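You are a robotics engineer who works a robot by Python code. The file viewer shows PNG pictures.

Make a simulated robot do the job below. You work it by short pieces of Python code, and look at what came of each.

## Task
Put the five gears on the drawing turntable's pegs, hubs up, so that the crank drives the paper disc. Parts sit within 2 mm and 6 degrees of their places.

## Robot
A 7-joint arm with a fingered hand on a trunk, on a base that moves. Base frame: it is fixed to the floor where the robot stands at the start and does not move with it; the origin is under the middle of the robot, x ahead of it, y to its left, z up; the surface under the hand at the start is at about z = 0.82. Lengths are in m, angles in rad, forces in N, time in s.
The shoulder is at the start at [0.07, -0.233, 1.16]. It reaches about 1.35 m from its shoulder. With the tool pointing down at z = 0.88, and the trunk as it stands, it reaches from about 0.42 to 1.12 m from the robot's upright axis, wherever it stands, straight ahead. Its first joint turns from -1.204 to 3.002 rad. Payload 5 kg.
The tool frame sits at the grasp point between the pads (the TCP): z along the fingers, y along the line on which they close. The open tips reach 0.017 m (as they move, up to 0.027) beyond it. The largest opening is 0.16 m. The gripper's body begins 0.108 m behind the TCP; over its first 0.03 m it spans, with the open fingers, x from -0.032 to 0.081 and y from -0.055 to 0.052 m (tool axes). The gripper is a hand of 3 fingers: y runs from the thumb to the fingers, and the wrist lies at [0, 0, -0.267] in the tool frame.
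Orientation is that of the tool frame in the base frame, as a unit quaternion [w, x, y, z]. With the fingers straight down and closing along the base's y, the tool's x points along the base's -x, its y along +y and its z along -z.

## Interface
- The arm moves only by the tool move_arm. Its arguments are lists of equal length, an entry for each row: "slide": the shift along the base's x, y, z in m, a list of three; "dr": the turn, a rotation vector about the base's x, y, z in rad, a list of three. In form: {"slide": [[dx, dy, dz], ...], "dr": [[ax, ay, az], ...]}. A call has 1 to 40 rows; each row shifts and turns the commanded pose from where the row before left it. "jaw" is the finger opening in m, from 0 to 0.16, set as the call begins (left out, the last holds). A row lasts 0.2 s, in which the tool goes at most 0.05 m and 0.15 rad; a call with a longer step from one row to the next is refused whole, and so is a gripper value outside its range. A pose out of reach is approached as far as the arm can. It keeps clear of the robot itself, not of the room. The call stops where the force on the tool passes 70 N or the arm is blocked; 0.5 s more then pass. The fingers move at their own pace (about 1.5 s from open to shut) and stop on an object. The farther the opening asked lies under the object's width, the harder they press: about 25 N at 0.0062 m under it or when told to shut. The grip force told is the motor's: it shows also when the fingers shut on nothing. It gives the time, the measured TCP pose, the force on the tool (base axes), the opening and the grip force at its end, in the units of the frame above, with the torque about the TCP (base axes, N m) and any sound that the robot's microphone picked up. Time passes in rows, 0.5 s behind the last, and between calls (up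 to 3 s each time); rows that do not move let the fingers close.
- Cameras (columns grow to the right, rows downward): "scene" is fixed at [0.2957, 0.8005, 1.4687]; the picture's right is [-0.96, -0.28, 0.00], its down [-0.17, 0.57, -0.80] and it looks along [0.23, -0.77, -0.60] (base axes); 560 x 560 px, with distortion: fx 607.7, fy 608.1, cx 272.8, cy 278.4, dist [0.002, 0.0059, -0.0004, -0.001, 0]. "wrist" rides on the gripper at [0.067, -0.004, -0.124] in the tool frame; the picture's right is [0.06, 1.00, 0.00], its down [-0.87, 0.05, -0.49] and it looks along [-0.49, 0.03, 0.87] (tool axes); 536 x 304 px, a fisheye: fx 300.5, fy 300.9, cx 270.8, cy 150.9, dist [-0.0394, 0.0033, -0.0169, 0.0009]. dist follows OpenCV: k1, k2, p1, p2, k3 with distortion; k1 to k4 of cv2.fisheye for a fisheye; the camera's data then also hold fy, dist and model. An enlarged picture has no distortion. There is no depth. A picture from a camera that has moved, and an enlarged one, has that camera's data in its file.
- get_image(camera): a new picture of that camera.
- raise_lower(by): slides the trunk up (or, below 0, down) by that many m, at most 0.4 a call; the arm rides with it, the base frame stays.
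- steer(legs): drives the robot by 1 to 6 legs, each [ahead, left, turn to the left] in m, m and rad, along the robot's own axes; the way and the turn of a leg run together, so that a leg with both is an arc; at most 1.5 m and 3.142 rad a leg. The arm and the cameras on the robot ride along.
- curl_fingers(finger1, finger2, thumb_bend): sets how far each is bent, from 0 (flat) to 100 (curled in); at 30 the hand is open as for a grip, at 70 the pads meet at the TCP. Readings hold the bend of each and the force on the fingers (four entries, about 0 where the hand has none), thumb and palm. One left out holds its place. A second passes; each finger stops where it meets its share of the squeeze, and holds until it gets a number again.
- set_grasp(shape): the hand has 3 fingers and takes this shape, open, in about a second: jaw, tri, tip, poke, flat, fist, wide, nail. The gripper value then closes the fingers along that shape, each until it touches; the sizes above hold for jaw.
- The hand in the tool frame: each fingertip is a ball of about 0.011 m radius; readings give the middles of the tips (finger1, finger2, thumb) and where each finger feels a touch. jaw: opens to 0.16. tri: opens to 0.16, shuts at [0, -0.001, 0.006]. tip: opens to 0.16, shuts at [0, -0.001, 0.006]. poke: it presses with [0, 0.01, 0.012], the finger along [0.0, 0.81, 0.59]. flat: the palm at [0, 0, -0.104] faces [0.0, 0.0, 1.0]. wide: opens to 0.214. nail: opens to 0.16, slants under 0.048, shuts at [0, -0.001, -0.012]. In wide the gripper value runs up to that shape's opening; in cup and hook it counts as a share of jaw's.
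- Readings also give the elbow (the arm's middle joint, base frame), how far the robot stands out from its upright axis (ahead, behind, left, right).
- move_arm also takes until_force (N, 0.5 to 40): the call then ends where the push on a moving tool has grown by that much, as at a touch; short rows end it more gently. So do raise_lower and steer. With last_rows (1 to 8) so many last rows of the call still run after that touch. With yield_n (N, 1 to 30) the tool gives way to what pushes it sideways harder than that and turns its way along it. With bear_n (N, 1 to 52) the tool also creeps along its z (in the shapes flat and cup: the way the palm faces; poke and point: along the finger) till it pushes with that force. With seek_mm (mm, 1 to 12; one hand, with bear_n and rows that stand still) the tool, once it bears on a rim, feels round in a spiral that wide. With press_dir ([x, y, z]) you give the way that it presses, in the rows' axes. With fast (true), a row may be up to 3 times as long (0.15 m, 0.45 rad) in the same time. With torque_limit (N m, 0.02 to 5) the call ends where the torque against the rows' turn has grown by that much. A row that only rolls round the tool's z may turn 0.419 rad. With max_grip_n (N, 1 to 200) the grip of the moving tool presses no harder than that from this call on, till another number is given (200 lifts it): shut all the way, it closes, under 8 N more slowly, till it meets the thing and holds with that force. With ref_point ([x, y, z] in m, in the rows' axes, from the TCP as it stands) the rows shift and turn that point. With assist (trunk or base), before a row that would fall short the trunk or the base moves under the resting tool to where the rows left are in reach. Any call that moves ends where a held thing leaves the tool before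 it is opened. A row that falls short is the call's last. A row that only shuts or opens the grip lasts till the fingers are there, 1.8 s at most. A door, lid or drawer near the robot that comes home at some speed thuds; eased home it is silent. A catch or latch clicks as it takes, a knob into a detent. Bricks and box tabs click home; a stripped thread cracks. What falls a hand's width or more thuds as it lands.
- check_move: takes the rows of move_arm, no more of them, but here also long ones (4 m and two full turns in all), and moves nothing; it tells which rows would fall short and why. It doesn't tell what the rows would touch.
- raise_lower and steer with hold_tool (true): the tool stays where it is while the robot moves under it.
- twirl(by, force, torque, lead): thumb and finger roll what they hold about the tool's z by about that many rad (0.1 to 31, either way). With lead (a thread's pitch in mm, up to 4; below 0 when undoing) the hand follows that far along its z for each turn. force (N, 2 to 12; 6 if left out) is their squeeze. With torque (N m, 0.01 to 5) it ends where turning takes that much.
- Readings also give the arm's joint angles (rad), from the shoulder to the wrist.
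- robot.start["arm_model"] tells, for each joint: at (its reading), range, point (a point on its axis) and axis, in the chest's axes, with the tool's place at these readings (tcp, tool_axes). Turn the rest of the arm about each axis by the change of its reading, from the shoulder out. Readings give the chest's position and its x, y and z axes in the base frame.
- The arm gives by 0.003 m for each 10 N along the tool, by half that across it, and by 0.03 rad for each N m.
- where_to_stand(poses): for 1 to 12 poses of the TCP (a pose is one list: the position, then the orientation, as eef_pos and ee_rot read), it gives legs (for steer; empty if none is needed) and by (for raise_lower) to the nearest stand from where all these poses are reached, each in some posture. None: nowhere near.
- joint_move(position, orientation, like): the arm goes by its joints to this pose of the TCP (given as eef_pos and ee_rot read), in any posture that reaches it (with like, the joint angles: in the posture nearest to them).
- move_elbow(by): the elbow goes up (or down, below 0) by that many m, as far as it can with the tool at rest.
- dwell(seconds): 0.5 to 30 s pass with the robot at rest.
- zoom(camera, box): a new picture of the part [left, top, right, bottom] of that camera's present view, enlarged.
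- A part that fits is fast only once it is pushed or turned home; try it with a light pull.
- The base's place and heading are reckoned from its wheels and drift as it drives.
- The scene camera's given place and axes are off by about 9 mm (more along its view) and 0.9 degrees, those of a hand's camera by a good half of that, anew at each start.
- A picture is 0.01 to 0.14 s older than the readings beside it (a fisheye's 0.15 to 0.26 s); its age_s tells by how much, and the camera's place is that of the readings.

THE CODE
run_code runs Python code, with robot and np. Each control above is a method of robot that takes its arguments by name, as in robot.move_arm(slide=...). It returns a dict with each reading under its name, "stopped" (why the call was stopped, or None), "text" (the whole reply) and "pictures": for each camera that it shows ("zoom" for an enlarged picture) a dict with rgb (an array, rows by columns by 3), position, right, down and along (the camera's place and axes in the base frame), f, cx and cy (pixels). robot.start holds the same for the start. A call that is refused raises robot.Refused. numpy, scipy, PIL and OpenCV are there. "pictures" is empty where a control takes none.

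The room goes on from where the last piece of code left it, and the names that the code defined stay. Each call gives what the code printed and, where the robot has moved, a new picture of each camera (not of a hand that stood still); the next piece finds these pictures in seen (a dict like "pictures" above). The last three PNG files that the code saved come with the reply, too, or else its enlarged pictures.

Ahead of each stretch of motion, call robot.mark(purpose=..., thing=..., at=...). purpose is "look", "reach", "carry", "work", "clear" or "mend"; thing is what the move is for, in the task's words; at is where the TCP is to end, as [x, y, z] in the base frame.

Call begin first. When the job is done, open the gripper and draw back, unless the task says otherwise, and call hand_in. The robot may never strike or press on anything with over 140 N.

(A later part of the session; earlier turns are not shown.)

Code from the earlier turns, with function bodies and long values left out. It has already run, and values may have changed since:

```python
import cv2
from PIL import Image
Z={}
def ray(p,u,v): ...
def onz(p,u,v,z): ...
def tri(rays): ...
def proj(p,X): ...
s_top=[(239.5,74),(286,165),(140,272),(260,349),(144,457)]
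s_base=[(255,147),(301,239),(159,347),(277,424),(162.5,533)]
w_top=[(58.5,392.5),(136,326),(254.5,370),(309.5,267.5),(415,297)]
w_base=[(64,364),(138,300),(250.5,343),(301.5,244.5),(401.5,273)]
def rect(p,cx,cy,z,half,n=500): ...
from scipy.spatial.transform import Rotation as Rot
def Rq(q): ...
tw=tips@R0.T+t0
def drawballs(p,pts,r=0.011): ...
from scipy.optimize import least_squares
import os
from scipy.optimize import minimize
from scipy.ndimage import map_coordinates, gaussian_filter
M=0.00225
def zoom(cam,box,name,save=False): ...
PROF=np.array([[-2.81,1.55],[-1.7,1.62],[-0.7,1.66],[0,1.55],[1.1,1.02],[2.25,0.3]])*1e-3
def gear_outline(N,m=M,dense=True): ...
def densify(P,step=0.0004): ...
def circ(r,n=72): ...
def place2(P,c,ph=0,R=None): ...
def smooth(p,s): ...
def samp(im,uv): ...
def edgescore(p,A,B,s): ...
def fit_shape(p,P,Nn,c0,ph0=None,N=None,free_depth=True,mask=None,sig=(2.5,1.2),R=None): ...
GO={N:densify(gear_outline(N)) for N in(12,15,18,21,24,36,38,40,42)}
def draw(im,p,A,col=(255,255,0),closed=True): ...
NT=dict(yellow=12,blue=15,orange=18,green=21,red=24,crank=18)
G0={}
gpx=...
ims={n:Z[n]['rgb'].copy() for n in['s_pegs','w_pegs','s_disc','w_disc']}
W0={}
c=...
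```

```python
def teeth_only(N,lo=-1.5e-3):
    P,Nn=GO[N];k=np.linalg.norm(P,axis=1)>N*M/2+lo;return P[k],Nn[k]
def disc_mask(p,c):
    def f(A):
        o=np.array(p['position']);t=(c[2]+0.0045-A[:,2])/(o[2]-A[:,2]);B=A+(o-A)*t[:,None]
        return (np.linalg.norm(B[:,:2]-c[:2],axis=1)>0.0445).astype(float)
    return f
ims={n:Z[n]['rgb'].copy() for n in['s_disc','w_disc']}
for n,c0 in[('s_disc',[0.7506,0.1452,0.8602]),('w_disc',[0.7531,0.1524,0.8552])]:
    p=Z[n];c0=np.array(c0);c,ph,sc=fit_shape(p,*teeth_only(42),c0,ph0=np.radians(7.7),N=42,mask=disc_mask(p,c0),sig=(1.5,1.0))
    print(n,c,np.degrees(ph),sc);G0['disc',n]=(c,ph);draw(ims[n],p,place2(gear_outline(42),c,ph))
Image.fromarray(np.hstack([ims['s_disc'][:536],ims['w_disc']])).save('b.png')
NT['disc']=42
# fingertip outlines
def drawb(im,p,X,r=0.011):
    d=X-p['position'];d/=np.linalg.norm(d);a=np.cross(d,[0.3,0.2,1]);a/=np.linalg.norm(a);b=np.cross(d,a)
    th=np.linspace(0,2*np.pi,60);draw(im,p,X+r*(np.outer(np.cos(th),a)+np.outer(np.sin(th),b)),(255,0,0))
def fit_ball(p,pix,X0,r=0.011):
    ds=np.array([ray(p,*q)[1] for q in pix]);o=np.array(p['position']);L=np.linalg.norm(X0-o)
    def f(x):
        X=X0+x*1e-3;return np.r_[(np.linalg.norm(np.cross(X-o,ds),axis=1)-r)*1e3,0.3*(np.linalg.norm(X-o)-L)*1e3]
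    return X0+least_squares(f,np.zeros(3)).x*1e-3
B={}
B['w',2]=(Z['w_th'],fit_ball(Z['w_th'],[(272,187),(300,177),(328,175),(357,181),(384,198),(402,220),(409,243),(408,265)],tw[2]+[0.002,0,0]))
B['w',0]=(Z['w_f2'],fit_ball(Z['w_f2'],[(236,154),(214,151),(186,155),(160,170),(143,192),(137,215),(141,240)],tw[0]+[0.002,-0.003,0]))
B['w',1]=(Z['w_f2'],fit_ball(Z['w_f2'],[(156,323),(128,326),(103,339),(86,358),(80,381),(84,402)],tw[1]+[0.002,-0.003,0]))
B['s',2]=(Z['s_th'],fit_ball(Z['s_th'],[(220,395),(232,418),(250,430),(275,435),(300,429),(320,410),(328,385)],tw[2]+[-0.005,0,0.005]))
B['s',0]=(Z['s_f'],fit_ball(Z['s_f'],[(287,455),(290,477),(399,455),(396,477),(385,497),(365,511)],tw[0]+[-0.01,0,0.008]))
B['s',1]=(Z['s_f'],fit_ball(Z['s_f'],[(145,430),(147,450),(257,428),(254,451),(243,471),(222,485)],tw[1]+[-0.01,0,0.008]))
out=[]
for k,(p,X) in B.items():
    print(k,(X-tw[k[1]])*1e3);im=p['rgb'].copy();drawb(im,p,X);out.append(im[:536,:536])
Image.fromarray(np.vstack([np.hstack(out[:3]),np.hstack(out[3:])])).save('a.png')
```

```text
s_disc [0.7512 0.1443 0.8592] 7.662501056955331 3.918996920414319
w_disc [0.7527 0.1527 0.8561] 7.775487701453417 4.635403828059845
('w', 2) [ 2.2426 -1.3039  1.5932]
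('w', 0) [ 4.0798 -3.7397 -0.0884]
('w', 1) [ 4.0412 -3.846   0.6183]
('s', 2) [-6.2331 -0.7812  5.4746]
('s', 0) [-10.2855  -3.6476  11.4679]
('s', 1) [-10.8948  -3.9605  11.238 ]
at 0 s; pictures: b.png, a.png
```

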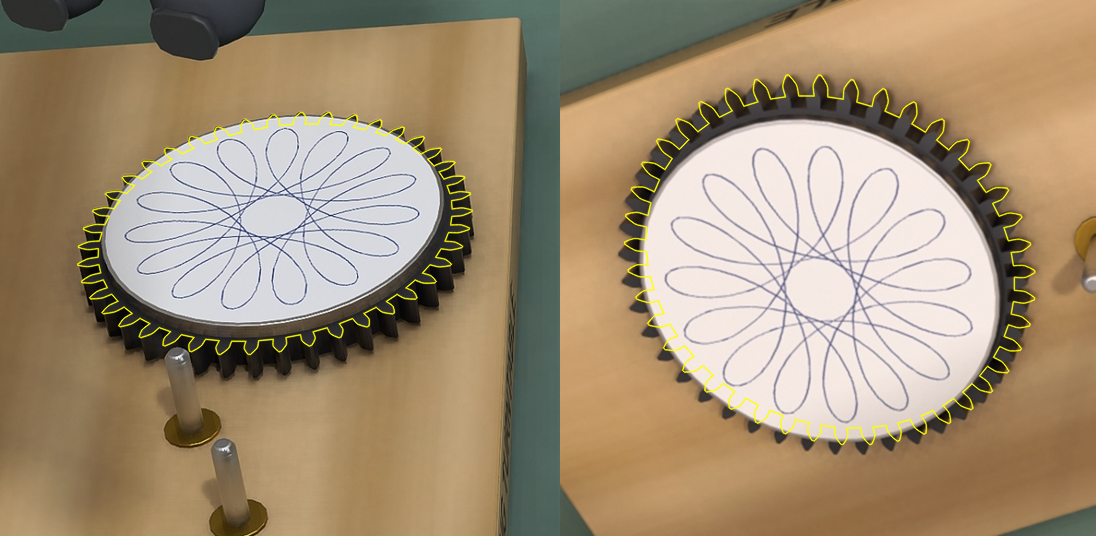

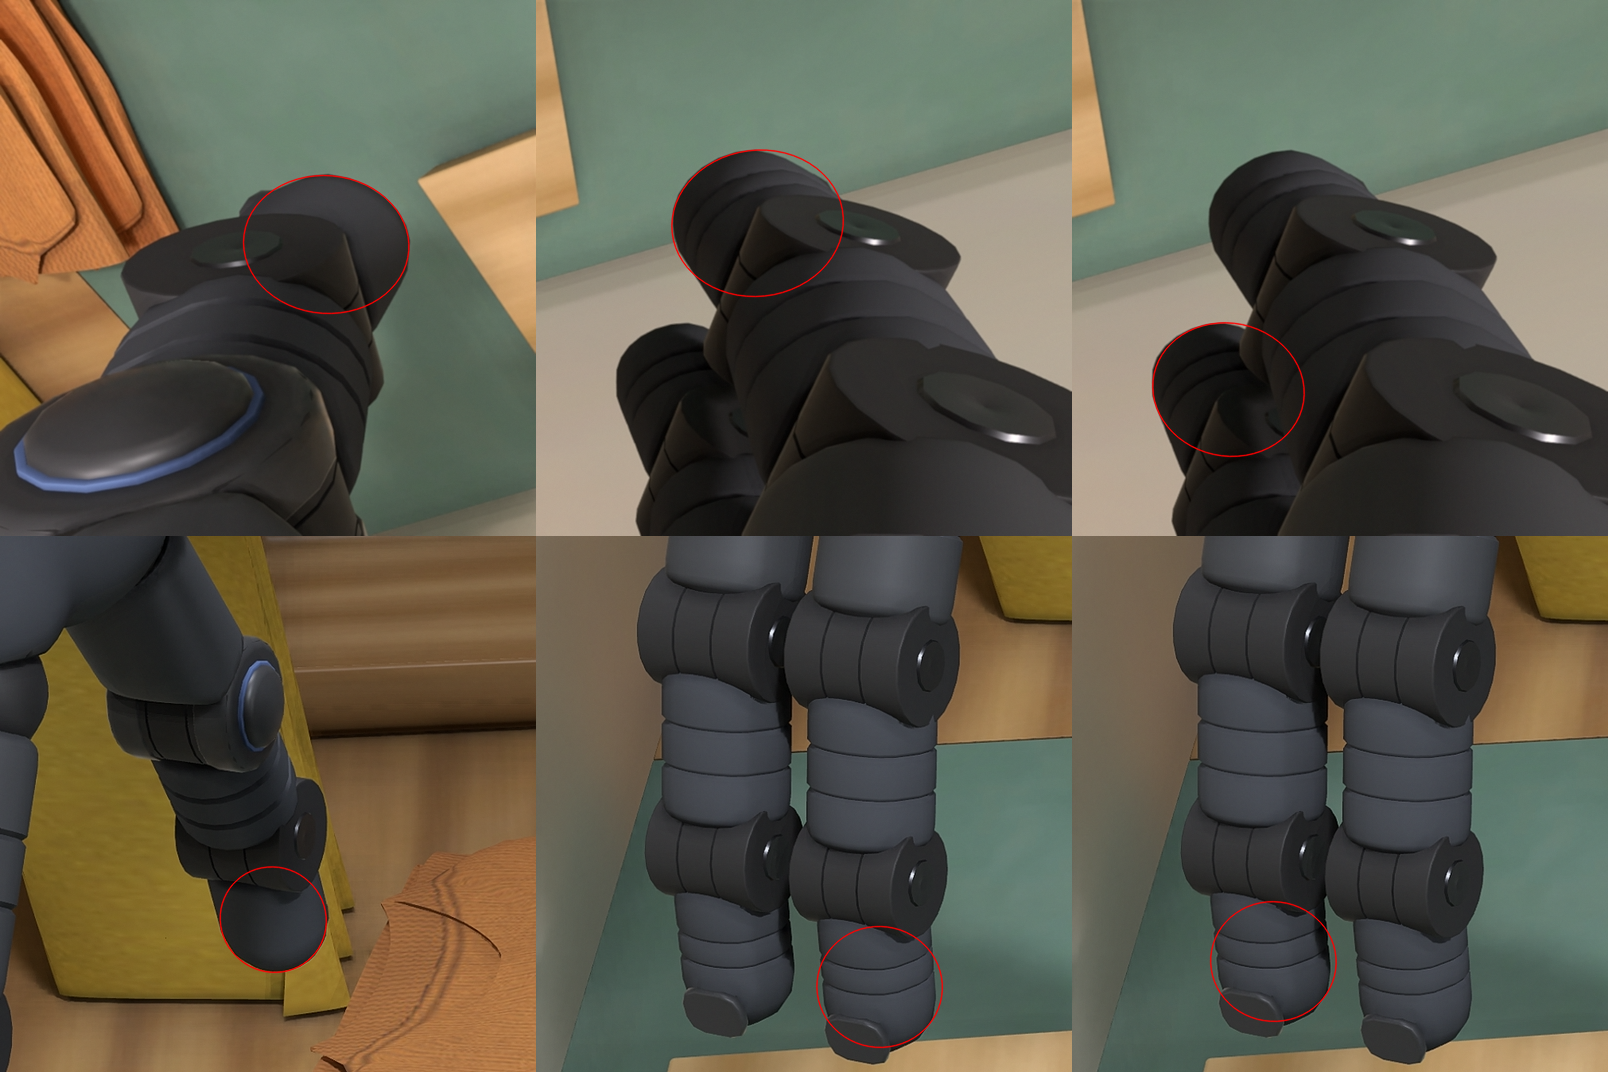

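```python
from matplotlib.path import Path
```

```text
Traceback (most recent call last):
  File "code12", line 2, in <module>
    from matplotlib.path import Path
ModuleNotFoundError: No module named 'matplotlib'
at 0 s; pictures: none, as the robot has not moved
```

```python
DIM=dict(T=0.008,RH=0.008,HH=0.012,RO=0.0032)
_masks={}
def inside(N,xy):
    if N not in _masks:
        m=np.zeros((1200,1200),np.uint8);cv2.fillPoly(m,[np.round((gear_outline(N)*1e4+600)*16).astype(np.int32)],1,cv2.LINE_8,4);_masks[N]=m
    ij=np.clip(np.round(xy*1e4+600).astype(int),0,1199);return _masks[N][ij[:,1],ij[:,0]]>0
def Rz(a): return np.array([[np.cos(a),-np.sin(a),0],[np.sin(a),np.cos(a),0],[0,0,1]])
def model_edges(kind,N,o,D=None):
    # o: camera place in the gear's frame (origin: middle of the top face)
    D=D or DIM
    P,Nn=GO[N] if kind!='disc' else teeth_only(N)
    def lift(P,z): return np.c_[P,np.full(len(P),z)]
    A=[lift(P,0),lift(P,-D['T'])];Nr=[lift(Nn,0)]*2
    if kind=='gear':
        for r in(D['RH'],D['RO']):
            c,u=circ(r,int(2*np.pi*r/0.0003));A.append(lift(c,D['HH']));Nr.append(lift(u,0))
    A=np.vstack(A);Nr=np.vstack(Nr);vis=np.ones(len(A),bool)
    def at(z,A): return (A+(o-A)*((z-A[:,2])/(o[2]-A[:,2]))[:,None])[:,:2]
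    low=A[:,2]<-1e-6
    for z in np.linspace(-D['T']+0.0005,0,16): vis&=~(low&inside(N,at(z,A+Nr*1e-4)))
    rr,hh={'gear':(D['RH'],D['HH']),'disc':(0.0435,0.0045),'crank':(0,0)}[kind]
    if rr:
        for z in np.linspace(0,hh,8): vis&=~((A[:,2]<1e-6)&(np.linalg.norm(at(z,A),axis=1)<rr+0.0003))
    return A[vis],Nr[vis]
def kind_of(g): return g if g in('crank','disc') else 'gear'
def fit_gear(p,g,c0,ph0=None,R=None,sig=(2.0,1.0),mask=None,free_depth=True,D=None,search=0):
    N=NT[g];R=np.eye(3) if R is None else R
    c0=np.array(c0,float);o=np.array(p['position']);d=(c0-o);L=np.linalg.norm(d);d/=L
    e1=np.cross(d,p['down']);e1/=np.linalg.norm(e1);e2=np.cross(d,e1)
    rp=N*M/2
    def cen(x): return c0+1e-3*(x[0]*e1+x[1]*e2)+(x[2]*L*0.001/rp*d if free_depth else 0)
    def phs(x): return x[3]*0.001/rp
    def edges(x):
        Rg=R@Rz(phs(x));A,Nr=model_edges(kind_of(g),N,Rg.T@(o-cen(x)),D)
        if mask is not None:
            k=mask(A@Rg.T+cen(x));A,Nr=A[k],Nr[k]
        return A,Nr
    def f(x,s,E):
        Rg=R@Rz(phs(x));A=E[0]@Rg.T+cen(x);return -edgescore(p,A,A+E[1]@Rg.T*2e-4,s).mean()
    x=np.zeros(4)
    if ph0 is not None: x[3]=ph0*rp/0.001
    if ph0 is None or search:
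        best=[];sr=search or 1
        for h in (np.linspace(0,2*np.pi/N,12,endpoint=False)*rp/0.001 if ph0 is None else [x[3]]):
            E=edges([0,0,0,h])
            best+=[(f([i,j,0,h],sig[0],E),[i,j,0,h]) for i in np.arange(-sr,sr+.01,.5) for j in np.arange(-sr,sr+.01,.5)]
        x=np.array(min(best)[1],float)
    for s in sig:
        E=edges(x)
        r=minimize(f,x,args=(s,E),method='Nelder-Mead',options=dict(initial_simplex=np.vstack([x,x+np.eye(4)*0.25]),xatol=3e-3,fatol=1e-4));x=r.x
    Rg=R@Rz(phs(x))
    return dict(c=cen(x),ph=phs(x)%(2*np.pi/N),sc=-r.fun,pts=E[0]@Rg.T+cen(x))
def dots(im,p,A,col=(255,255,0)):
    uv=np.round(proj(p,A)).astype(int);k=(uv[:,0]>=0)&(uv[:,1]>=0)&(uv[:,0]<im.shape[1])&(uv[:,1]<im.shape[0]);im[uv[k,1],uv[k,0]]=col
# sizes
for g,n in[('red','s_g2'),('orange','s_g2'),('green','s_g1'),('yellow','s_g1'),('blue','s_g1')]:
    c,ph=G0[g,n];p=Z[n];N=NT[g]
    def sc_circle(x,s=1.0):
        P,U=circ(x[1]*1e-3);A=place2(P,c+[0,0,x[0]*1e-3]);return -edgescore(p,A,place2(P+U*2e-4,c+[0,0,x[0]*1e-3]),s).mean()
    a=min([(sc_circle([h,r]),h,r) for h in np.arange(11,14,.1) for r in np.arange(7.3,8.5,.05)])
    b=min([(sc_circle([h,r]),h,r) for h in np.arange(11,14,.1) for r in np.arange(2.8,3.6,.05)])
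    ts=[]
    for T in np.arange(7,10,.1):
        A,Nr=model_edges('crank',N,Rz(ph).T@(p['position']-c),dict(DIM,T=T*1e-3));k=A[:,2]<0;A=A[k]@Rz(ph).T+c
        ts.append((-edgescore(p,A,A+Nr[k]@Rz(ph).T*2e-4,1.0).mean(),T))
    print(g,np.round(a,2),np.round(b,2),np.round(min(ts),2))
```

```text
red [-3.67 11.    7.55] [-6.96 11.6   2.95] [-8.07  7.7 ]
orange [-5.13 11.4   7.95] [-8.2 11.5  3. ] [-7.55  7.7 ]
green [-3.97 11.5   8.05] [-7.01 11.6   3.  ] [-8.56  7.7 ]
yellow [-6.92 11.3   7.9 ] [-8.42 11.5   2.95] [-7.31  7.7 ]
blue [-6.05 11.4   7.85] [-7.04 11.6   2.95] [-8.5  7.6]
at 0 s; pictures: none, as the robot has not moved
```

```python
DIM.update(T=0.0077,HH=0.0115,RH=0.0079,RO=0.003)
OBS=[]  # (cam, view id, key, direction in camera axes, range or None, sigma_lat_rad, sigma_range_rel)
VIEWS={}
def camR(p):
    Rm=np.stack([p['right'],p['down'],p['along']],1);u,_,vt=np.linalg.svd(Rm);return u@vt
def addobs(p,vid,key,X,slat,srange=None):
    Rm=camR(p);o=np.array(p['position']);VIEWS.setdefault(vid,(p['cam'],o,Rm))
    v=Rm.T@(np.array(X)-o);L=np.linalg.norm(v)
    OBS[:]=[ob for ob in OBS if not(ob['vid']==vid and ob['key']==key)]
    OBS.append(dict(vid=vid,key=key,d=v/L,L=L,sl=slat/L,sr=srange))
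def addpix(p,vid,key,uv,spx):
    o,d=ray(p,*uv);addobs(p,vid,key,o+d,spx/p['f'])
F0={}
ims={}
for (g,n),(c,ph) in G0.items():
    if n=='w_disc': c=c+[-0.0025,0.0015,0.0077]*np.array([0,0,1])
    r=fit_gear(Z[n],g,c,ph,search=2 if n=='w_disc' else 0);F0[g,n]=r;print(g,n,r['c'],np.degrees(r['ph']).round(2),round(r['sc'],2))
    ims.setdefault(n,Z[n]['rgb'].copy());dots(ims[n],Z[n],r['pts'])
    addobs(Z[n],'S' if n[0]=='s' else 'W0',g,r['c'],0.00012,0.005 if NT[g]<30 else 0.003)
for i in range(5):
    addpix(Z['s_pegs'],'S',f'top{i+1}',s_top[i],1.0);addpix(Z['w_pegs'],'W0',f'top{i+1}',w_top[i],0.6)
    addpix(Z['s_pegs'],'S',f'base{i+1}',s_base[i],1.0);addobs(Z['w_pegs'],'W0',f'base{i+1}',W0[i,'w_pegs']+[0,0,0.0],0.0003)
FIX={}
for (c,i),(p,X) in B.items():
    FIX[f'tip0_{i}']=tw[i];addobs(p,'S' if c=='s' else 'W0',f'tip0_{i}',X,0.001)
Image.fromarray(np.hstack([ims['s_g1'][:536],ims['w_disc']])).save('a.png')
```

```text
blue s_g1 [0.4731 0.0147 0.8408] 1.7 6.74
yellow s_g1 [0.451  0.0755 0.8396] 5.72 7.41
green s_g1 [0.5082 0.1087 0.841 ] 7.72 6.9
orange s_g2 [0.5051 0.1956 0.8393] 17.11 7.44
red s_g2 [0.4338 0.1735 0.8389] 3.9 6.99
crank s_pegs2 [0.6576 0.3459 0.8575] 13.59 5.52
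crank w_crank [0.6613 0.3537 0.8579] 13.57 4.91
disc s_disc [0.7515 0.1439 0.8588] 7.68 5.92
disc w_disc [0.7551 0.1512 0.8576] 7.73 6.37
at 0 s; pictures: a.png
```

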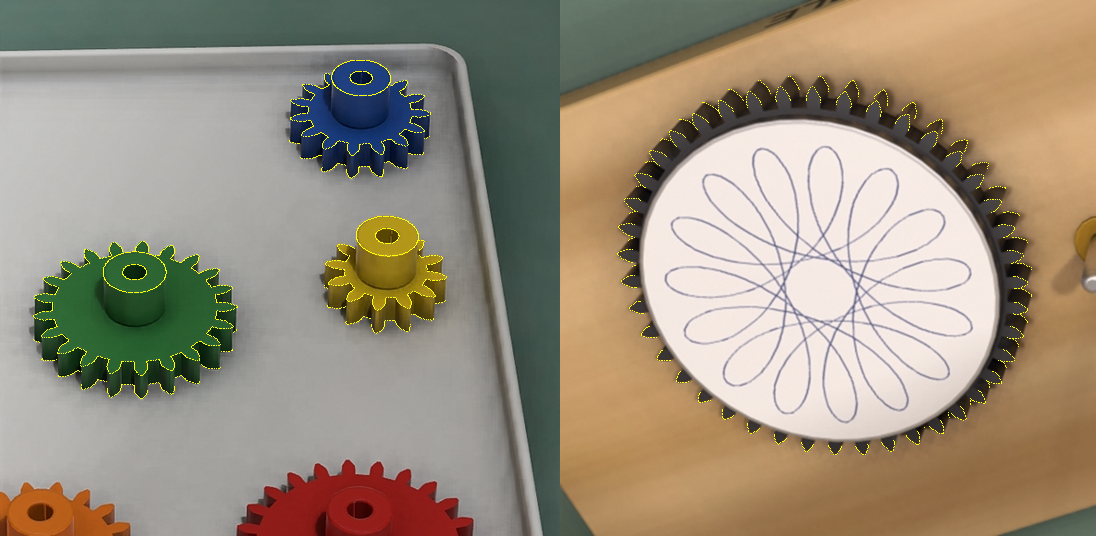

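```python
TRAY=['yellow','blue','orange','green','red']
EXTRA=[]
def unpack(x,wv):
    S={}
    S['scene']=x[0:6];S['wrist']=x[6:12];S['k']=1+x[12]*0.01
    S['zb'],S['zt'],S['zg'],S['ztray']=x[13:17]*1e-3
    P={};j=17
    for i in range(1,6):
        xy=x[j:j+2]*1e-3;j+=2;P[f'base{i}']=np.r_[xy,S['zb']];P[f'top{i}']=np.r_[xy,S['zt']]
    for g in('crank','disc'): P[g]=np.r_[x[j:j+2]*1e-3,S['zg']];j+=2
    for g in TRAY: P[g]=np.r_[x[j:j+2]*1e-3,S['ztray']];j+=2
    S['dv']={v:x[j+6*i:j+6*i+6] for i,v in enumerate(wv)}
    for i,g in enumerate(['orange','blue','red','yellow','green']): P['on_'+g]=np.r_[P[f'base{i+1}'][:2],S['zg']]
    P.update(FIX);S['P']=P;return S
def pose_of(S,cam,o,Rm,dv=None):
    e=S[cam]
    o2=o+Rm@e[:3]*1e-3;R2=Rm@Rot.from_rotvec(e[3:]*1e-3).as_matrix()
    if dv is not None:
        dR=Rot.from_rotvec(dv[3:]*1e-3).as_matrix();piv=o+Rm[:,2]*0.14
        o2=piv+dR@(o2-piv)+dv[:3]*1e-3;R2=dR@R2
    return o2,R2
X0=np.r_[np.zeros(13),850,873,858,833,737,218,711,243,725,284,688,297,696,333,661,353,752,152,452,75,474,12,506,193,509,105,434,172]
SOL=None
def bundle(verbose=True):
    global SOL,XB,COV
    wv=[v for v in VIEWS if VIEWS[v][0]=='wrist']
    def res(x,detail=False):
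        S=unpack(x,wv);r=[x[0:2]/5,x[2:3]/8,x[3:6]/9,x[6:8]/3,x[8:9]/4.5,x[9:12]/5.5,x[12:13]/4]
        r.append(np.array([(S['zg']-S['zb']-DIM['T']*S['k'])/0.0003]))
        for v in wv: r.append(S['dv'][v]/np.array([.3,.3,.3,1.5,1.5,1.5]))
        PS={v:pose_of(S,*VIEWS[v],S['dv'].get(v)) for v in VIEWS};det=[]
        for ob in OBS:
            o,Rm=PS[ob['vid']];v=Rm.T@(S['P'][ob['key']]-o);L=np.linalg.norm(v);e=(v/L-ob['d'])
            r.append(e/ob['sl']);er=0
            if ob['sr']: er=L/(ob['L']*S['k'])-1;r.append(np.array([er/ob['sr']]))
            det.append((ob['vid'],ob['key'],np.round(e[:2]*L*1e3,2),round(er*100,2)))
        for fn in EXTRA: r.append(np.atleast_1d(fn(S)))
        return det if detail else np.concatenate(r)
    r=least_squares(res,np.r_[X0,np.zeros(6*len(wv))],loss='soft_l1',f_scale=2.0)
    SOL=unpack(r.x,wv);XB=r.x;COV=np.linalg.inv(r.jac.T@r.jac);sd=np.sqrt(np.diag(COV))
    print('cost',round(r.cost,1),'scene',SOL['scene'].round(1),'wrist',SOL['wrist'].round(1),'sd',sd[6:12].round(1),'k',round(SOL['k'],4),'z',r.x[13:17].round(1),sd[13:17].round(1))
    for k in['top1','top2','top3','top4','top5','crank','disc']+TRAY: print(' ',k,SOL['P'][k])
    print(' sd xy',sd[17:41].round(1))
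    if verbose:
        for d in res(r.x,True): print('  ',*d)
bundle()
chain=['disc','top1','top2','top3','top4','top5','crank'];P=SOL['P']
for a,b in zip(chain,chain[1:]):
    d=(P[b]-P[a])[:2];print(a,b,round(np.linalg.norm(d)*1e3,2),'teeth sum',round(np.linalg.norm(d)*2/M/SOL['k'],2),'dir',round(np.degrees(np.arctan2(d[1],d[0])),1))
```

```text
cost 12.8 scene [ -2.4   6.3 -27.6  -3.4   2.3  -5. ] wrist [ 2.9 -3.2 -2.4 -1.2  2.1 -2.6] sd [1.1 0.9 1.1 3.7 3.9 3.3] k 1.0286 z [840.2 864.5 848.4 831. ] [2.7 2.5 2.7 3.4]
  top1 [0.7447 0.2205 0.8645]
  top2 [0.7174 0.247  0.8645]
  top3 [0.7314 0.2898 0.8645]
  top4 [0.6924 0.3042 0.8645]
  top5 [0.7004 0.3414 0.8645]
  crank [0.6596 0.36   0.8484]
  disc [0.7567 0.152  0.8484]
  yellow [0.4473 0.0819 0.831 ]
  blue [0.4704 0.0182 0.831 ]
  orange [0.5026 0.2058 0.831 ]
  green [0.5065 0.1149 0.831 ]
  red [0.4295 0.183  0.831 ]
 sd xy [1.5 1.1 1.3 1.  1.4 0.9 1.2 0.9 1.3 0.9 1.1 1.  1.7 1.6 2.1 3.2 2.1 3.6 1.8 2.4 1.8 2.9 2.1 2.6]
   S blue [-0.  0.] 0.11
   S yellow [ 0. -0.] -0.04
   S green [0. 0.] 0.14
   S orange [-0. -0.] -0.1
   S red [ 0. -0.] -0.1
   S crank [0.03 0.02] -0.0
   W0 crank [-0.01  0.03] 0.03
   S disc [0.01 0.06] 0.04
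   W0 disc [-0.03  0.02] -0.06
   S top1 [-0.09 -0.11] 0
   W0 top1 [-0.02 -0.13] 0
   S base1 [ 0.05 -0.02] 0
   W0 base1 [0.16 0.18] 0
   S top2 [-0.13 -0.13] 0
   W0 top2 [ 0.03 -0.07] 0
   S base2 [ 0.06 -0.12] 0
   W0 base2 [ 0.14 -0.02] 0
   S top3 [ 0.08 -0.02] 0
   W0 top3 [0.02 0.05] 0
   S base3 [ 0.02 -0.08] 0
   W0 base3 [0.14 0.05] 0
   S top4 [-0.02 -0.02] 0
   W0 top4 [-0.1  -0.02] 0
   S base4 [0.01 0.02] 0
   W0 base4 [0.23 0.03] 0
   S top5 [-0.19  0.07] 0
   W0 top5 [-0.21 -0.1 ] 0
   S base5 [0.05 0.01] 0
   W0 base5 [ 0.22 -0.02] 0
   W0 tip0_2 [-0.09  0.27] 0
   W0 tip0_0 [0.27 0.06] 0
   W0 tip0_1 [ 0.06 -0.46] 0
   S tip0_2 [ 0.73 -1.43] 0
   S tip0_0 [-0.62  0.91] 0
   S tip0_1 [-0.1   0.86] 0
disc top1 69.46 teeth sum 60.03 dir 100.0
top1 top2 38.07 teeth sum 32.9 dir 135.8
top2 top3 45.02 teeth sum 38.91 dir 71.8
top3 top4 41.56 teeth sum 35.92 dir 159.7
top4 top5 38.08 teeth sum 32.91 dir 77.9
top5 crank 44.85 teeth sum 38.76 dir 155.6
at 0 s; pictures: none, as the robot has not moved
```

```python
def corr(p,dv=None):
    q=dict(p);o,Rm=pose_of(SOL,p['cam'],np.array(p['position']),camR(p),dv)
    q.update(position=o,right=Rm[:,0],down=Rm[:,1],along=Rm[:,2]);return q
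def set_scale(k):
    global M,PROF,GO,_masks
    M*=k;PROF=PROF*k
    for d in DIM: DIM[d]*=k
    GO={N:densify(gear_outline(N,M)) for N in(12,15,18,21,24,42)};_masks.clear()
    for ob in OBS:
        if ob['sr']: ob['L']*=k
_go=gear_outline
def gear_outline(N,m=None): return _go(N,M if m is None else m)
set_scale(1.03);bundle(False);print(M,DIM)
PH={}
for (g,n) in G0:
    p=corr(Z[n]);r=fit_gear(p,g,SOL['P'][g],F0[g,n]['ph']);print(g,n,r['c'],np.degrees(r['ph']).round(2),round(r['sc'],2));PH.setdefault(g,[]).append(r['ph'])
PH={g:np.mean(v) for g,v in PH.items()}
ORDER=['disc','orange','blue','red','yellow','green','crank']
def cpos(g): return SOL['P'][g if g in('disc','crank') else 'on_'+g]
def mate(a,pha,b):
    d=cpos(b)-cpos(a);th=np.arctan2(d[1],d[0]);pa=2*np.pi/NT[a];pb=2*np.pi/NT[b]
    fa=(th-pha)/pa;return (th+np.pi-(0.5-fa)*pb)%pb
ph=PH['disc']
for a,b in zip(ORDER,ORDER[1:]): ph=mate(a,ph,b);print('from disc',b,np.degrees(ph).round(2),'now',np.degrees(PH[b]).round(2))
ph=PH['crank']
for a,b in zip(ORDER[::-1],ORDER[::-1][1:]): ph=mate(a,ph,b);print('from crank',b,np.degrees(ph).round(2))
# crank handle, tray corners, board
ps=corr(Z['s_pegs2']);pw=corr(Z['w_crank'])
print('handle top',tri([ray(ps,254,333),ray(pw,363,308)]))
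print('paper',tri([ray(corr(Z['s_disc']),274,216),ray(corr(Z['w_disc']),261,290)]))
pt=corr(Z['s_tray'])
for uv in[(55,58),(450,50),(520,470),(35,478)]: print('tray',onz(pt,*uv,0.83))
Image.fromarray(rect(corr(Z['s_tray']),0.48,0.115,0.831,0.13,1040)).save('a.png')
```

```text
cost 12.5 scene [ -2.2   6.3 -28.4  -3.5   2.2  -5.1] wrist [ 2.9 -3.2 -2.5 -1.1  2.  -2.6] sd [1.1 0.9 1.1 3.7 3.9 3.3] k 0.9999 z [839.8 864.1 848.  830.6] [2.7 2.5 2.7 3.4]
  top1 [0.7448 0.2204 0.8641]
  top2 [0.7175 0.2469 0.8641]
  top3 [0.7316 0.2897 0.8641]
  top4 [0.6925 0.3042 0.8641]
  top5 [0.7005 0.3415 0.8641]
  crank [0.6597 0.3601 0.848 ]
  disc [0.7569 0.1519 0.848 ]
  yellow [0.4471 0.0816 0.8306]
  blue [0.4702 0.0178 0.8306]
  orange [0.5025 0.2057 0.8306]
  green [0.5063 0.1146 0.8306]
  red [0.4292 0.1828 0.8306]
 sd xy [1.5 1.1 1.3 1.  1.4 0.9 1.2 0.9 1.3 0.9 1.1 1.  1.7 1.6 2.1 3.2 2.  3.6 1.8 2.4 1.8 2.9 2.1 2.6]
0.0023174999999999997 {'T': 0.007931, 'RH': 0.008137000000000002, 'HH': 0.011845, 'RO': 0.0030900000000000003}
blue s_g1 [0.4703 0.0176 0.8305] 2.01 6.82
yellow s_g1 [0.4474 0.0807 0.8298] 6.06 7.42
green s_g1 [0.5064 0.1144 0.8304] 7.93 7.01
orange s_g2 [0.503  0.2041 0.829 ] 17.33 7.51
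red s_g2 [0.4296 0.1813 0.8291] 4.12 7.11
crank s_pegs2 [0.6604 0.3591 0.8467] 13.74 5.59
crank w_crank [0.6597 0.3601 0.848 ] 13.78 4.96
disc s_disc [0.7572 0.1515 0.8478] 7.9 6.4
disc w_disc [0.7569 0.1518 0.8478] 7.9 6.41
from disc orange 4.81 now 17.33
from disc blue 5.03 now 2.01
from disc red 1.08 now 4.12
from disc yellow 11.82 now 6.06
from disc green 12.8 now 7.93
from disc crank 12.14 now 13.76
from crank green 11.41
from crank yellow 14.25
from crank red 14.86
from crank blue 6.98
from crank orange 3.19
from crank disc 0.02
handle top (array([0.6547, 0.37  , 0.8789]), [np.float64(4.82191845131226e-05), np.float64(4.821918451312733e-05)])
paper (array([0.7567, 0.1522, 0.8526]), [np.float64(0.00014519840865128065), np.float64(0.00014519840865149865)])
tray [0.6108 0.0329 0.83  ]
tray [ 0.4512 -0.0211  0.83  ]
tray [0.3731 0.2097 0.83  ]
tray [0.5344 0.2619 0.83  ]
at 0 s; pictures: a.png
```

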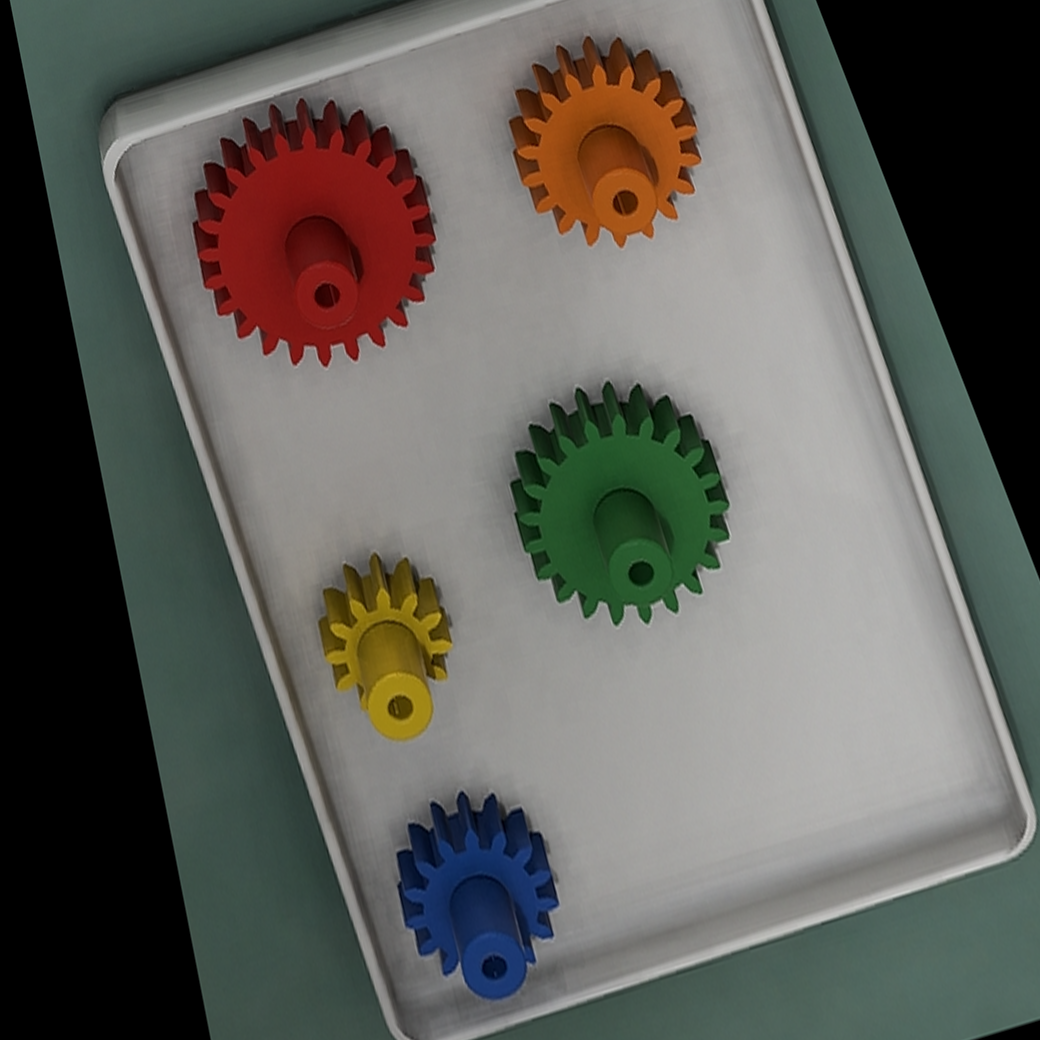

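```python
from scipy.interpolate import CubicSpline
RD=np.diag([-1.,1,-1])
def Rpsi(deg): return Rz(np.radians(deg))@RD
def psi_of(R): return np.degrees(np.arctan2(-R[0,1],R[1,1]))
LAST=dict(robot.start)
def pose(r=None):
    r=r or LAST;return np.array(r['eef_pos']),Rq(r['ee_rot'])
def bez(pts,n=200):
    pts=np.array(pts,float);t=np.linspace(0,1,n)[:,None];L=[np.repeat(p[None],n,0) for p in pts]
    while len(L)>1: L=[a*(1-t)+b*t for a,b in zip(L,L[1:])]
    return L[0]
def rows(ctrl,R1,vmax=0.04,wmax=0.12,start=None,nmin=2,rot_span=(0,1)):
    p0,R0=start or pose();C=bez([p0]+list(ctrl));s=np.r_[0,np.cumsum(np.linalg.norm(np.diff(C,axis=0),axis=1))]
    rv=Rot.from_matrix(R1@R0.T).as_rotvec()
    for n in range(nmin,41):
        w=np.sin(np.pi*(np.arange(n)+.5)/n)**0.7;u=np.r_[0,np.cumsum(w)/w.sum()]
        Q=np.stack([np.interp(u*s[-1],s,C[:,i]) for i in range(3)],1);ur=np.clip((u-rot_span[0])/(rot_span[1]-rot_span[0]),0,1)
        sl=np.diff(Q,axis=0);dr=np.outer(np.diff(ur),rv)
        if np.linalg.norm(sl,axis=1).max()<=vmax and np.linalg.norm(dr,axis=1).max()<=wmax: break
    return dict(slide=sl.tolist(),dr=dr.tolist())
def show(r):
    p,R=pose(r);tilt=np.degrees(R[:2,2])
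    print('t',r['time'],'stopped',r['stopped'],'pos',p,'psi',round(psi_of(R),2),'tilt',tilt.round(2),'F',r['wrist_force'],'T',r['wrist_torque'],'w',r['width'],'grip',r['gripper_force'])
    print('   tips',r['fingertips'],'ff',r['finger forces'],'q',r['joint angles'])
def mv(**kw):
    global LAST
    r=robot.move_arm(**kw);LAST=r;show(r);return r
p0,R0=pose()
for g,psi in[('orange',-45),('blue',-10),('red',-10),('yellow',-5),('green',30),('green',-50)]:
    a=SOL['P'][g]+[0,0,0.018];b=cpos(g)+[0,0,0.018]
    rv=Rot.from_matrix(Rpsi(psi)@R0.T).as_rotvec()
    r=robot.check_move(slide=[(a+[0,0,.06]-p0).tolist(),[0,0,-.06],[0,0,.08],(b-a).tolist(),[0,0,-.08]],dr=[rv.tolist()]+[[0,0,0]]*4)
    print(g,psi,r['text'])
```

```text
orange -45 every row is in reach
fingertips at the last pose, as now bent (base frame): [[0.798, 0.296, 0.859], [0.819, 0.275, 0.859], [0.68, 0.157, 0.861]]
blue -10 every row is in reach
fingertips at the last pose, as now bent (base frame): [[0.718, 0.34, 0.859], [0.748, 0.335, 0.859], [0.701, 0.158, 0.861]]
red -10 every row is in reach
fingertips at the last pose, as now bent (base frame): [[0.732, 0.383, 0.859], [0.762, 0.377, 0.859], [0.715, 0.201, 0.861]]
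yellow -5 every row is in reach
fingertips at the last pose, as now bent (base frame): [[0.685, 0.397, 0.859], [0.715, 0.394, 0.859], [0.684, 0.214, 0.861]]
green 30 every row is in reach
fingertips at the last pose, as now bent (base frame): [[0.642, 0.414, 0.859], [0.668, 0.429, 0.859], [0.746, 0.263, 0.861]]
green -50 every row is in reach
fingertips at the last pose, as now bent (base frame): [[0.759, 0.412, 0.859], [0.779, 0.389, 0.859], [0.63, 0.284, 0.861]]
at 0 s; pictures: scene, wrist
```

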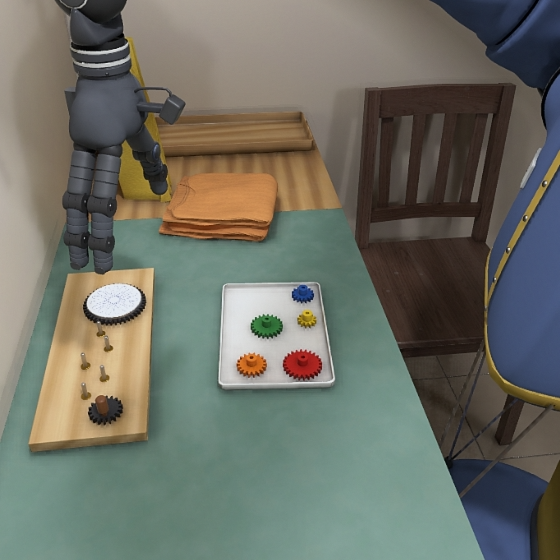

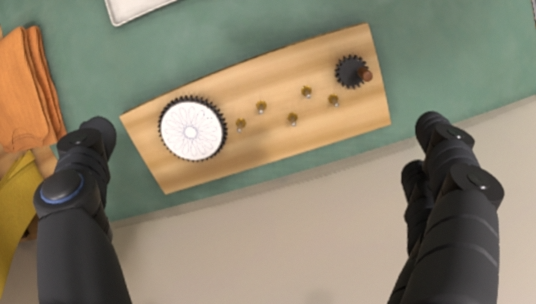

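```python
g='orange';Rg=Rpsi(-52)
tg=SOL['P'][g]-Rg@[0,0.004,0]+[0,0,0.018]
hov=tg-Rg@[0.014,0,0]+[0,0,0.05]
robot.mark(purpose='reach',thing='orange gear',at=tg.tolist())
p0,R0=pose()
r=mv(jaw=0.024,**rows([[hov[0]+0.03,hov[1]+0.005,1.02],hov],Rg,vmax=0.035))
print(hov,r['text'])
```

```text
t 3.3 stopped None pos [0.5076 0.1899 0.8975] psi -51.8 tilt [-0.05 -0.1 ] F [0.2, -1.1, 0.6] T [-0.01, 0.0, 0.01] w 0.0248 grip 0.0
   tips [[0.015, 0.0221, 0.0058], [-0.0153, 0.0225, 0.0072], [-0.0002, -0.0242, 0.0051]] ff [0.0, 0.0, 0.0, 0.0, 0.1, 0.0] q [2.023, 0.021, -1.78, 2.049, -1.187, 0.307, 2.944]
[0.508  0.1922 0.8986] time: 3.3
eef_pos: [0.5076, 0.1899, 0.8975]
ee_rot: [0.0, 0.437, 0.9, -0.001]
wrist_force: [0.2, -1.1, 0.6]
wrist_torque: [-0.01, 0.0, 0.01]
width: 0.0248
gripper_force: 0.0
shape: jaw
bend: [64.0, 64.0, 64.0]
finger forces: [0.0, 0.0, 0.0, 0.0, 0.1, 0.0]
fingertips: [[0.015, 0.0221, 0.0058], [-0.0153, 0.0225, 0.0072], [-0.0002, -0.0242, 0.0051]]
joint angles: [2.023, 0.021, -1.78, 2.049, -1.187, 0.307, 2.944]
elbow: [0.5788, -0.2083, 1.3991]
joints allow a turn about the tool's z of: [0.0, -6.109]
trunk travel left (down, up): [-0.55, 0.39]
robot x, y, heading: [-0.0026, 0.0035, -0.003]
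stands out: [0.679, 0.28, 0.28, 0.309]
chest position: [0.005, -0.0009, 1.1607]
chest axes: [[1.0, 0.0, -0.0042], [0.0, 1.0, 0.0011], [0.0042, -0.0011, 1.0]]
at 3 s; pictures: scene, wrist
```

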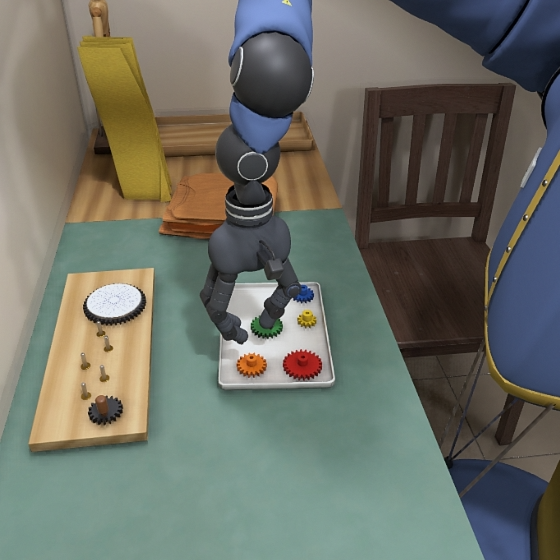

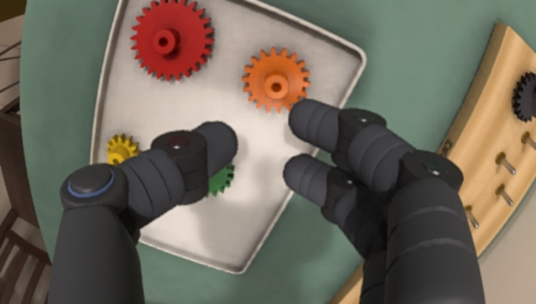

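```python
def fish(p,X):
    v=(np.asarray(X,float)-p['position'])@camR(p);r=np.hypot(v[...,0],v[...,1]);th=np.arctan2(r,v[...,2])
    if p.get('model')=='fisheye':
        k=p['dist'];td=th*(1+k[0]*th**2+k[1]*th**4+k[2]*th**6+k[3]*th**8)
    else: td=np.tan(th)
    return np.stack([p['cx']+p['f']*td*v[...,0]/r,p['cy']+p['fy']*td*v[...,1]/r],-1)
def zoom_at(cam,X,half,name,full=None):
    p=dict(full or seen[cam]);p['cam']=cam;pc=corr(p);H,W=p['rgb'].shape[:2]
    uv=fish(pc,X);h=max(half/np.linalg.norm(X-pc['position'])*p['f'],W/12)
    box=[max(0,uv[0]-h),max(0,uv[1]-h),min(W,uv[0]+h),min(H,uv[1]+h)]
    return zoom(cam,[int(round(b)) for b in box],name)
def tomeas(p,q,X):
    # a point found with the corrected camera q, expressed for the nominal camera p
    return np.array(p['position'])+camR(p)@(camR(q).T@(X-q['position']))
def sheet(L,name,cols=3):
    L=[cv2.resize(i,(536,536)) if i.shape[:2]!=(536,536) else i for i in L]
    cols=min(cols,len(L))
    while len(L)%cols: L.append(np.zeros_like(L[0]))
    Image.fromarray(np.vstack([np.hstack(L[i:i+cols]) for i in range(0,len(L),cols)])).save(name)
def notdark(q):
    im=smooth(q,1.5);d=((im.max(2)<95)&(im.max(2)-im.min(2)<22)).astype(np.uint8)
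    d=cv2.morphologyEx(d,cv2.MORPH_OPEN,np.ones((13,13),np.uint8));d=cv2.dilate(d,np.ones((15,15),np.uint8))
    def f(A):
        uv=np.round(proj(q,A)).astype(int);H,W=d.shape;k=(uv[:,0]>3)&(uv[:,1]>3)&(uv[:,0]<W-4)&(uv[:,1]<H-4)
        k[k]=d[uv[k,1],uv[k,0]]==0;return k
    return f
def measure(g,key,vid,cam='wrist',add=True,ph=None,search=3,c0=None,srange=0.006):
    c0=SOL['P'][key] if c0 is None else c0
    p=zoom_at(cam,c0,NT[g]*M/2+0.014,f'{vid}_{key}');q=corr(p)
    r=fit_gear(q,g,c0,PH[g] if ph is None else ph,mask=notdark(q) if g not in('crank','disc') else None,search=search,sig=(3,1.5,1.0))
    im=p['rgb'].copy();dots(im,q,r['pts']);print(g,vid,r['c'],'d mm',((r['c']-c0)*1e3).round(2),'ph',np.degrees(r['ph']).round(2),'sc',round(r['sc'],2),len(r['pts']))
    if add: addobs(p,vid,key,tomeas(p,q,r['c']),0.00012,srange)
    r['im']=im;return r
ims=[measure(g,g,'W1')['im'] for g in('orange','red')]
p1,R1=pose()
p=zoom('wrist',[440,120,536,240],'W1_pegs');im=p['rgb'].copy()
for i in range(1,6):
    for k in('top','base'):
        uv=proj(corr(p),SOL['P'][f'{k}{i}']);print(k,i,uv)
ims.append(im)
sheet(ims,'a.png')
zoom('scene',[190,255,310,375],'S1_hand',True);zoom('wrist',[170,70,370,230],'W1_hand',True);
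```

```text
orange W1 [0.5018 0.2062 0.8336] d mm [-0.65  0.54  3.06] ph 17.45 sc 6.32 1167
red W1 [0.4283 0.1831 0.8335] d mm [-0.95  0.22  2.95] ph 4.24 sc 6.36 1496
top 1 [108.7099 453.1585]
base 1 [ 63.6007 397.3431]
top 2 [147.8168 374.0264]
base 2 [ 95.8639 320.8056]
top 3 [308.3067 321.0364]
base 3 [239.3142 270.112 ]
top 4 [309.626  220.3775]
base 4 [234.6965 175.0821]
top 5 [473.8004 149.8443]
base 5 [377.7897 109.43  ]
at 3 s; pictures: a.png, S1_hand.png, W1_hand.png
```

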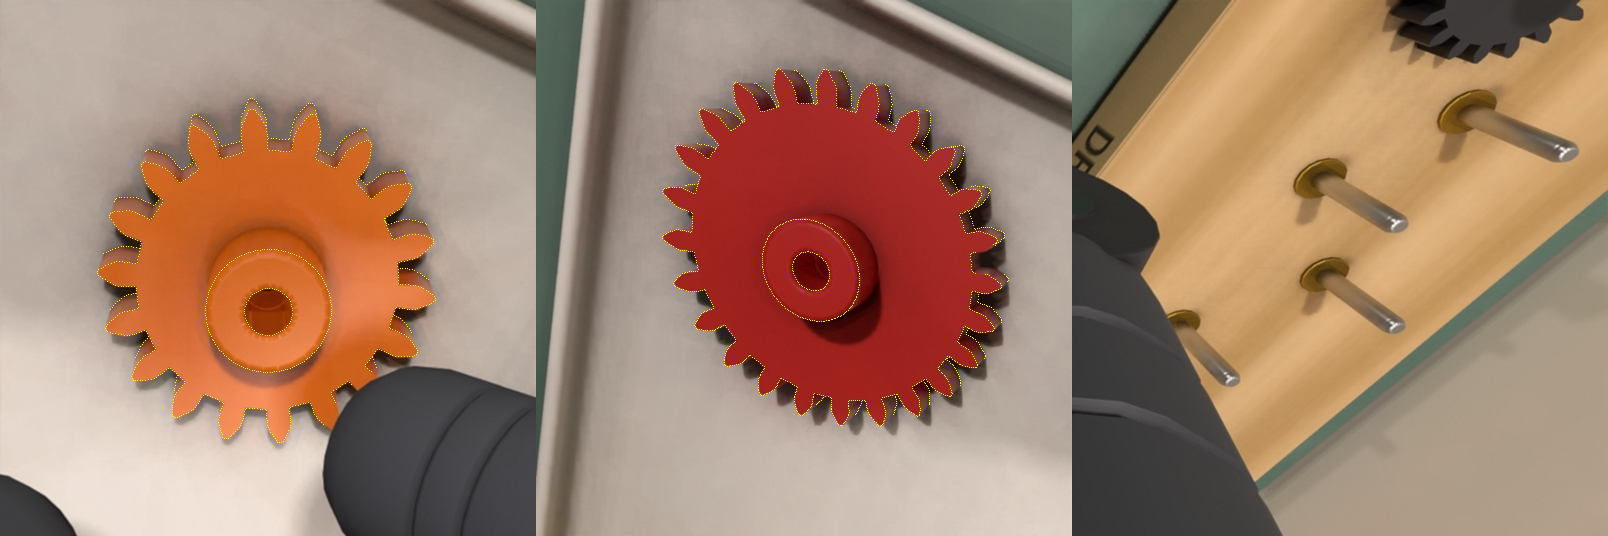

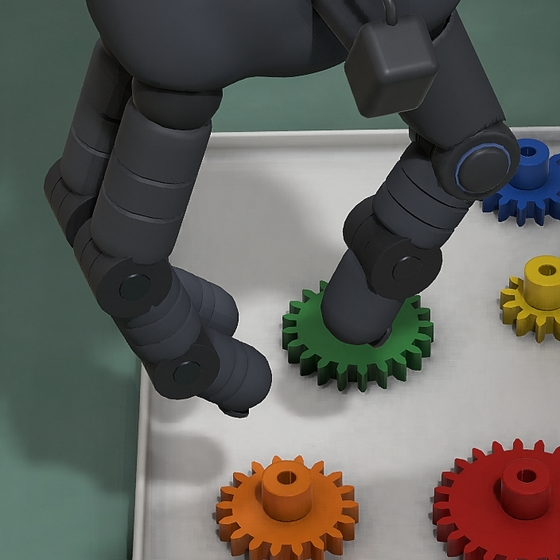

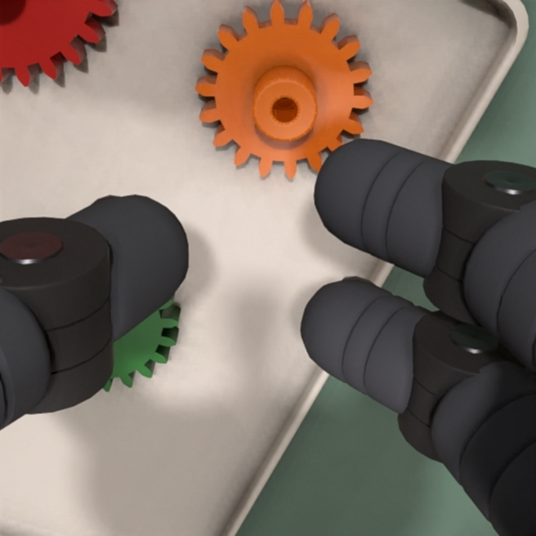

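```python
p=Z['W1_pegs']
for k,uv in dict(top2=(159,379),top3=(324,325),top4=(326,223),top5=(496,152),base3=(252,274.5),base4=(248,178),base5=(395,111)).items(): addpix(p,'W1',k,uv,1.2)
tl=np.array([[0.015,0.011+0.012,0.006],[-0.015,0.011+0.012,0.006],[0,-0.012-0.012,0.005]]);tw1=tl@R1.T+p1
pw=Z['W1_hand'];ps=Z['S1_hand'];qw=corr(pw);qs=corr(ps)
Bw=[fit_ball(qw,[(363,139),(343,145),(324,161),(315,182),(316,207),(326,230),(345,245)],tw1[0],0.010),
    fit_ball(qw,[(335,281),(318,289),(305,306),(301,326),(306,348),(318,365)],tw1[1],0.010),
    fit_ball(qw,[(135,196),(158,201),(177,217),(188,243),(186,268),(175,290)],tw1[2],0.011)]
Bs=[fit_ball(qs,[(250,347),(265,358),(272,376),(268,395),(256,405)],tw1[0],0.010),
    fit_ball(qs,[(220,286),(233,297),(239,315),(234,333)],tw1[1],0.010),
    fit_ball(qs,[(322,307),(325,325),(336,339),(355,345),(374,340)],tw1[2],0.011)]
im1=pw['rgb'].copy();im2=ps['rgb'].copy()
for i in range(3):
    print(i,R1.T@(Bw[i]-p1)*1e3,R1.T@(Bs[i]-p1)*1e3,tl[i]*1e3)
    drawb(im1,qw,Bw[i],[.01,.01,.011][i]);drawb(im2,qs,Bs[i],[.01,.01,.011][i])
    FIX[f'tip1_{i}']=tw1[i];addobs(pw,'W1',f'tip1_{i}',tomeas(pw,qw,Bw[i]),0.0007);addobs(ps,'S',f'tip1_{i}',tomeas(ps,qs,Bs[i]),0.001)
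sheet([im1,im2],'a.png')
bundle()
qw=corr(pw);qs=corr(ps)
for a,b in[((184,377),(510,181)),((416,262),(30,247))]:
    X,e=tri([ray(qs,*a),ray(qw,*b)]);print(R1.T@(X-p1)*1e3,e)
for uv in[(130,288),(245,417),(222,411)]:
    o,d=ray(qs,*uv);o=R1.T@(o-p1);d=R1.T@d;x=0.029 if uv[0]==130 else 0.02;print(uv,(o+d*(x-o[0])/d[0])*1e3)
```

```text
0 [15.2201 20.3813  5.76  ] [16.3233 20.5231  6.5661] [15. 23.  6.]
1 [-15.5688  20.6655   5.8864] [-14.2364  20.4503   5.9652] [-15.  23.   6.]
2 [  0.1047 -24.0957   4.9027] [  0.8282 -24.1497   5.8469] [  0. -24.   5.]
cost 27.1 scene [ -5.9   4.2 -21.9  -5.1   4.7  -5.8] wrist [ 5.2 -3.2 -0.6  0.2 -0.7 -1.2] sd [0.6 0.6 0.8 2.7 3.1 2.5] k 0.9882 z [843.1 867.2 851.2 834.2] [1.1 1.1 1.1 1.1]
  top1 [0.7427 0.222  0.8672]
  top2 [0.7158 0.2483 0.8672]
  top3 [0.7298 0.2905 0.8672]
  top4 [0.6913 0.3048 0.8672]
  top5 [0.6993 0.3416 0.8672]
  crank [0.659  0.36   0.8512]
  disc [0.7545 0.1543 0.8512]
  yellow [0.4483 0.0848 0.8342]
  blue [0.471  0.0218 0.8342]
  orange [0.5032 0.2075 0.8342]
  green [0.5068 0.1175 0.8342]
  red [0.4307 0.1848 0.8342]
 sd xy [1.  0.8 0.9 0.7 0.9 0.7 0.8 0.6 0.8 0.6 0.8 0.6 1.1 1.  0.6 0.9 0.8 1.  0.5 0.6 0.6 0.8 0.5 0.7]
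   S blue [-0.  0.] 0.2
   S yellow [-0.  0.] 0.06
   S green [-0.  0.] 0.23
   S orange [-0.03 -0.03] 0.0
   S red [ 0.07 -0.01] 0.03
   S crank [-0.    0.01] 0.11
   W0 crank [-0.01 -0.  ] -0.19
   S disc [0.   0.08] 0.07
   W0 disc [-0.05  0.02] -0.21
   S top1 [-0.06 -0.1 ] 0
   W0 top1 [-0.04 -0.12] 0
   S base1 [ 0.04 -0.02] 0
   W0 base1 [0.19 0.19] 0
   S top2 [-0.11 -0.09] 0
   W0 top2 [ 0.01 -0.08] 0
   S base2 [ 0.04 -0.1 ] 0
   W0 base2 [ 0.15 -0.02] 0
   S top3 [ 0.13 -0.02] 0
   W0 top3 [0.05 0.08] 0
   S base3 [ 0.04 -0.1 ] 0
   W0 base3 [0.2  0.09] 0
   S top4 [-0.02  0.  ] 0
   W0 top4 [-0.11 -0.03] 0
   S base4 [-0.02  0.01] 0
   W0 base4 [0.24 0.04] 0
   S top5 [-0.16  0.05] 0
   W0 top5 [-0.16 -0.07] 0
   S base5 [ 0.04 -0.03] 0
   W0 base5 [0.28 0.02] 0
   W0 tip0_2 [-1.96  0.53] 0
   W0 tip0_0 [-0.18 -0.07] 0
   W0 tip0_1 [-0.45 -0.19] 0
   S tip0_2 [ 1.24 -1.8 ] 0
   S tip0_0 [-0.4   1.53] 0
   S tip0_1 [-0.14  1.4 ] 0
   W1 orange [-0.02 -0.03] -0.12
   W1 red [0.06 0.01] -0.09
   W1 top2 [0.03 0.13] 0
   W1 top3 [-0.1   0.26] 0
   W1 top4 [-0.05  0.18] 0
   W1 top5 [-0.15 -0.05] 0
   W1 base3 [ 0.01 -0.27] 0
   W1 base4 [-0.03 -0.22] 0
   W1 base5 [-0.08 -0.15] 0
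   W1 tip1_0 [0.75 0.24] 0
   S tip1_0 [-1.48  0.63] 0
   W1 tip1_1 [ 0.63 -0.05] 0
   S tip1_1 [-1.46  1.26] 0
   W1 tip1_2 [-2.2   0.28] 0
   S tip1_2 [ 1.08 -0.  ] 0
[ 26.4703  42.5385 -11.5498] [np.float64(6.95457080415891e-05), np.float64(6.954570804158235e-05)]
[ 15.684  -34.5378 -23.3142] [np.float64(0.0016120291971268113), np.float64(0.001612029197126773)]
(130, 288) [ 29.      57.9642 -53.0651]
(245, 417) [20.     21.7157 17.5157]
(222, 411) [20.     29.0255 12.5011]
at 3 s; pictures: a.png
```

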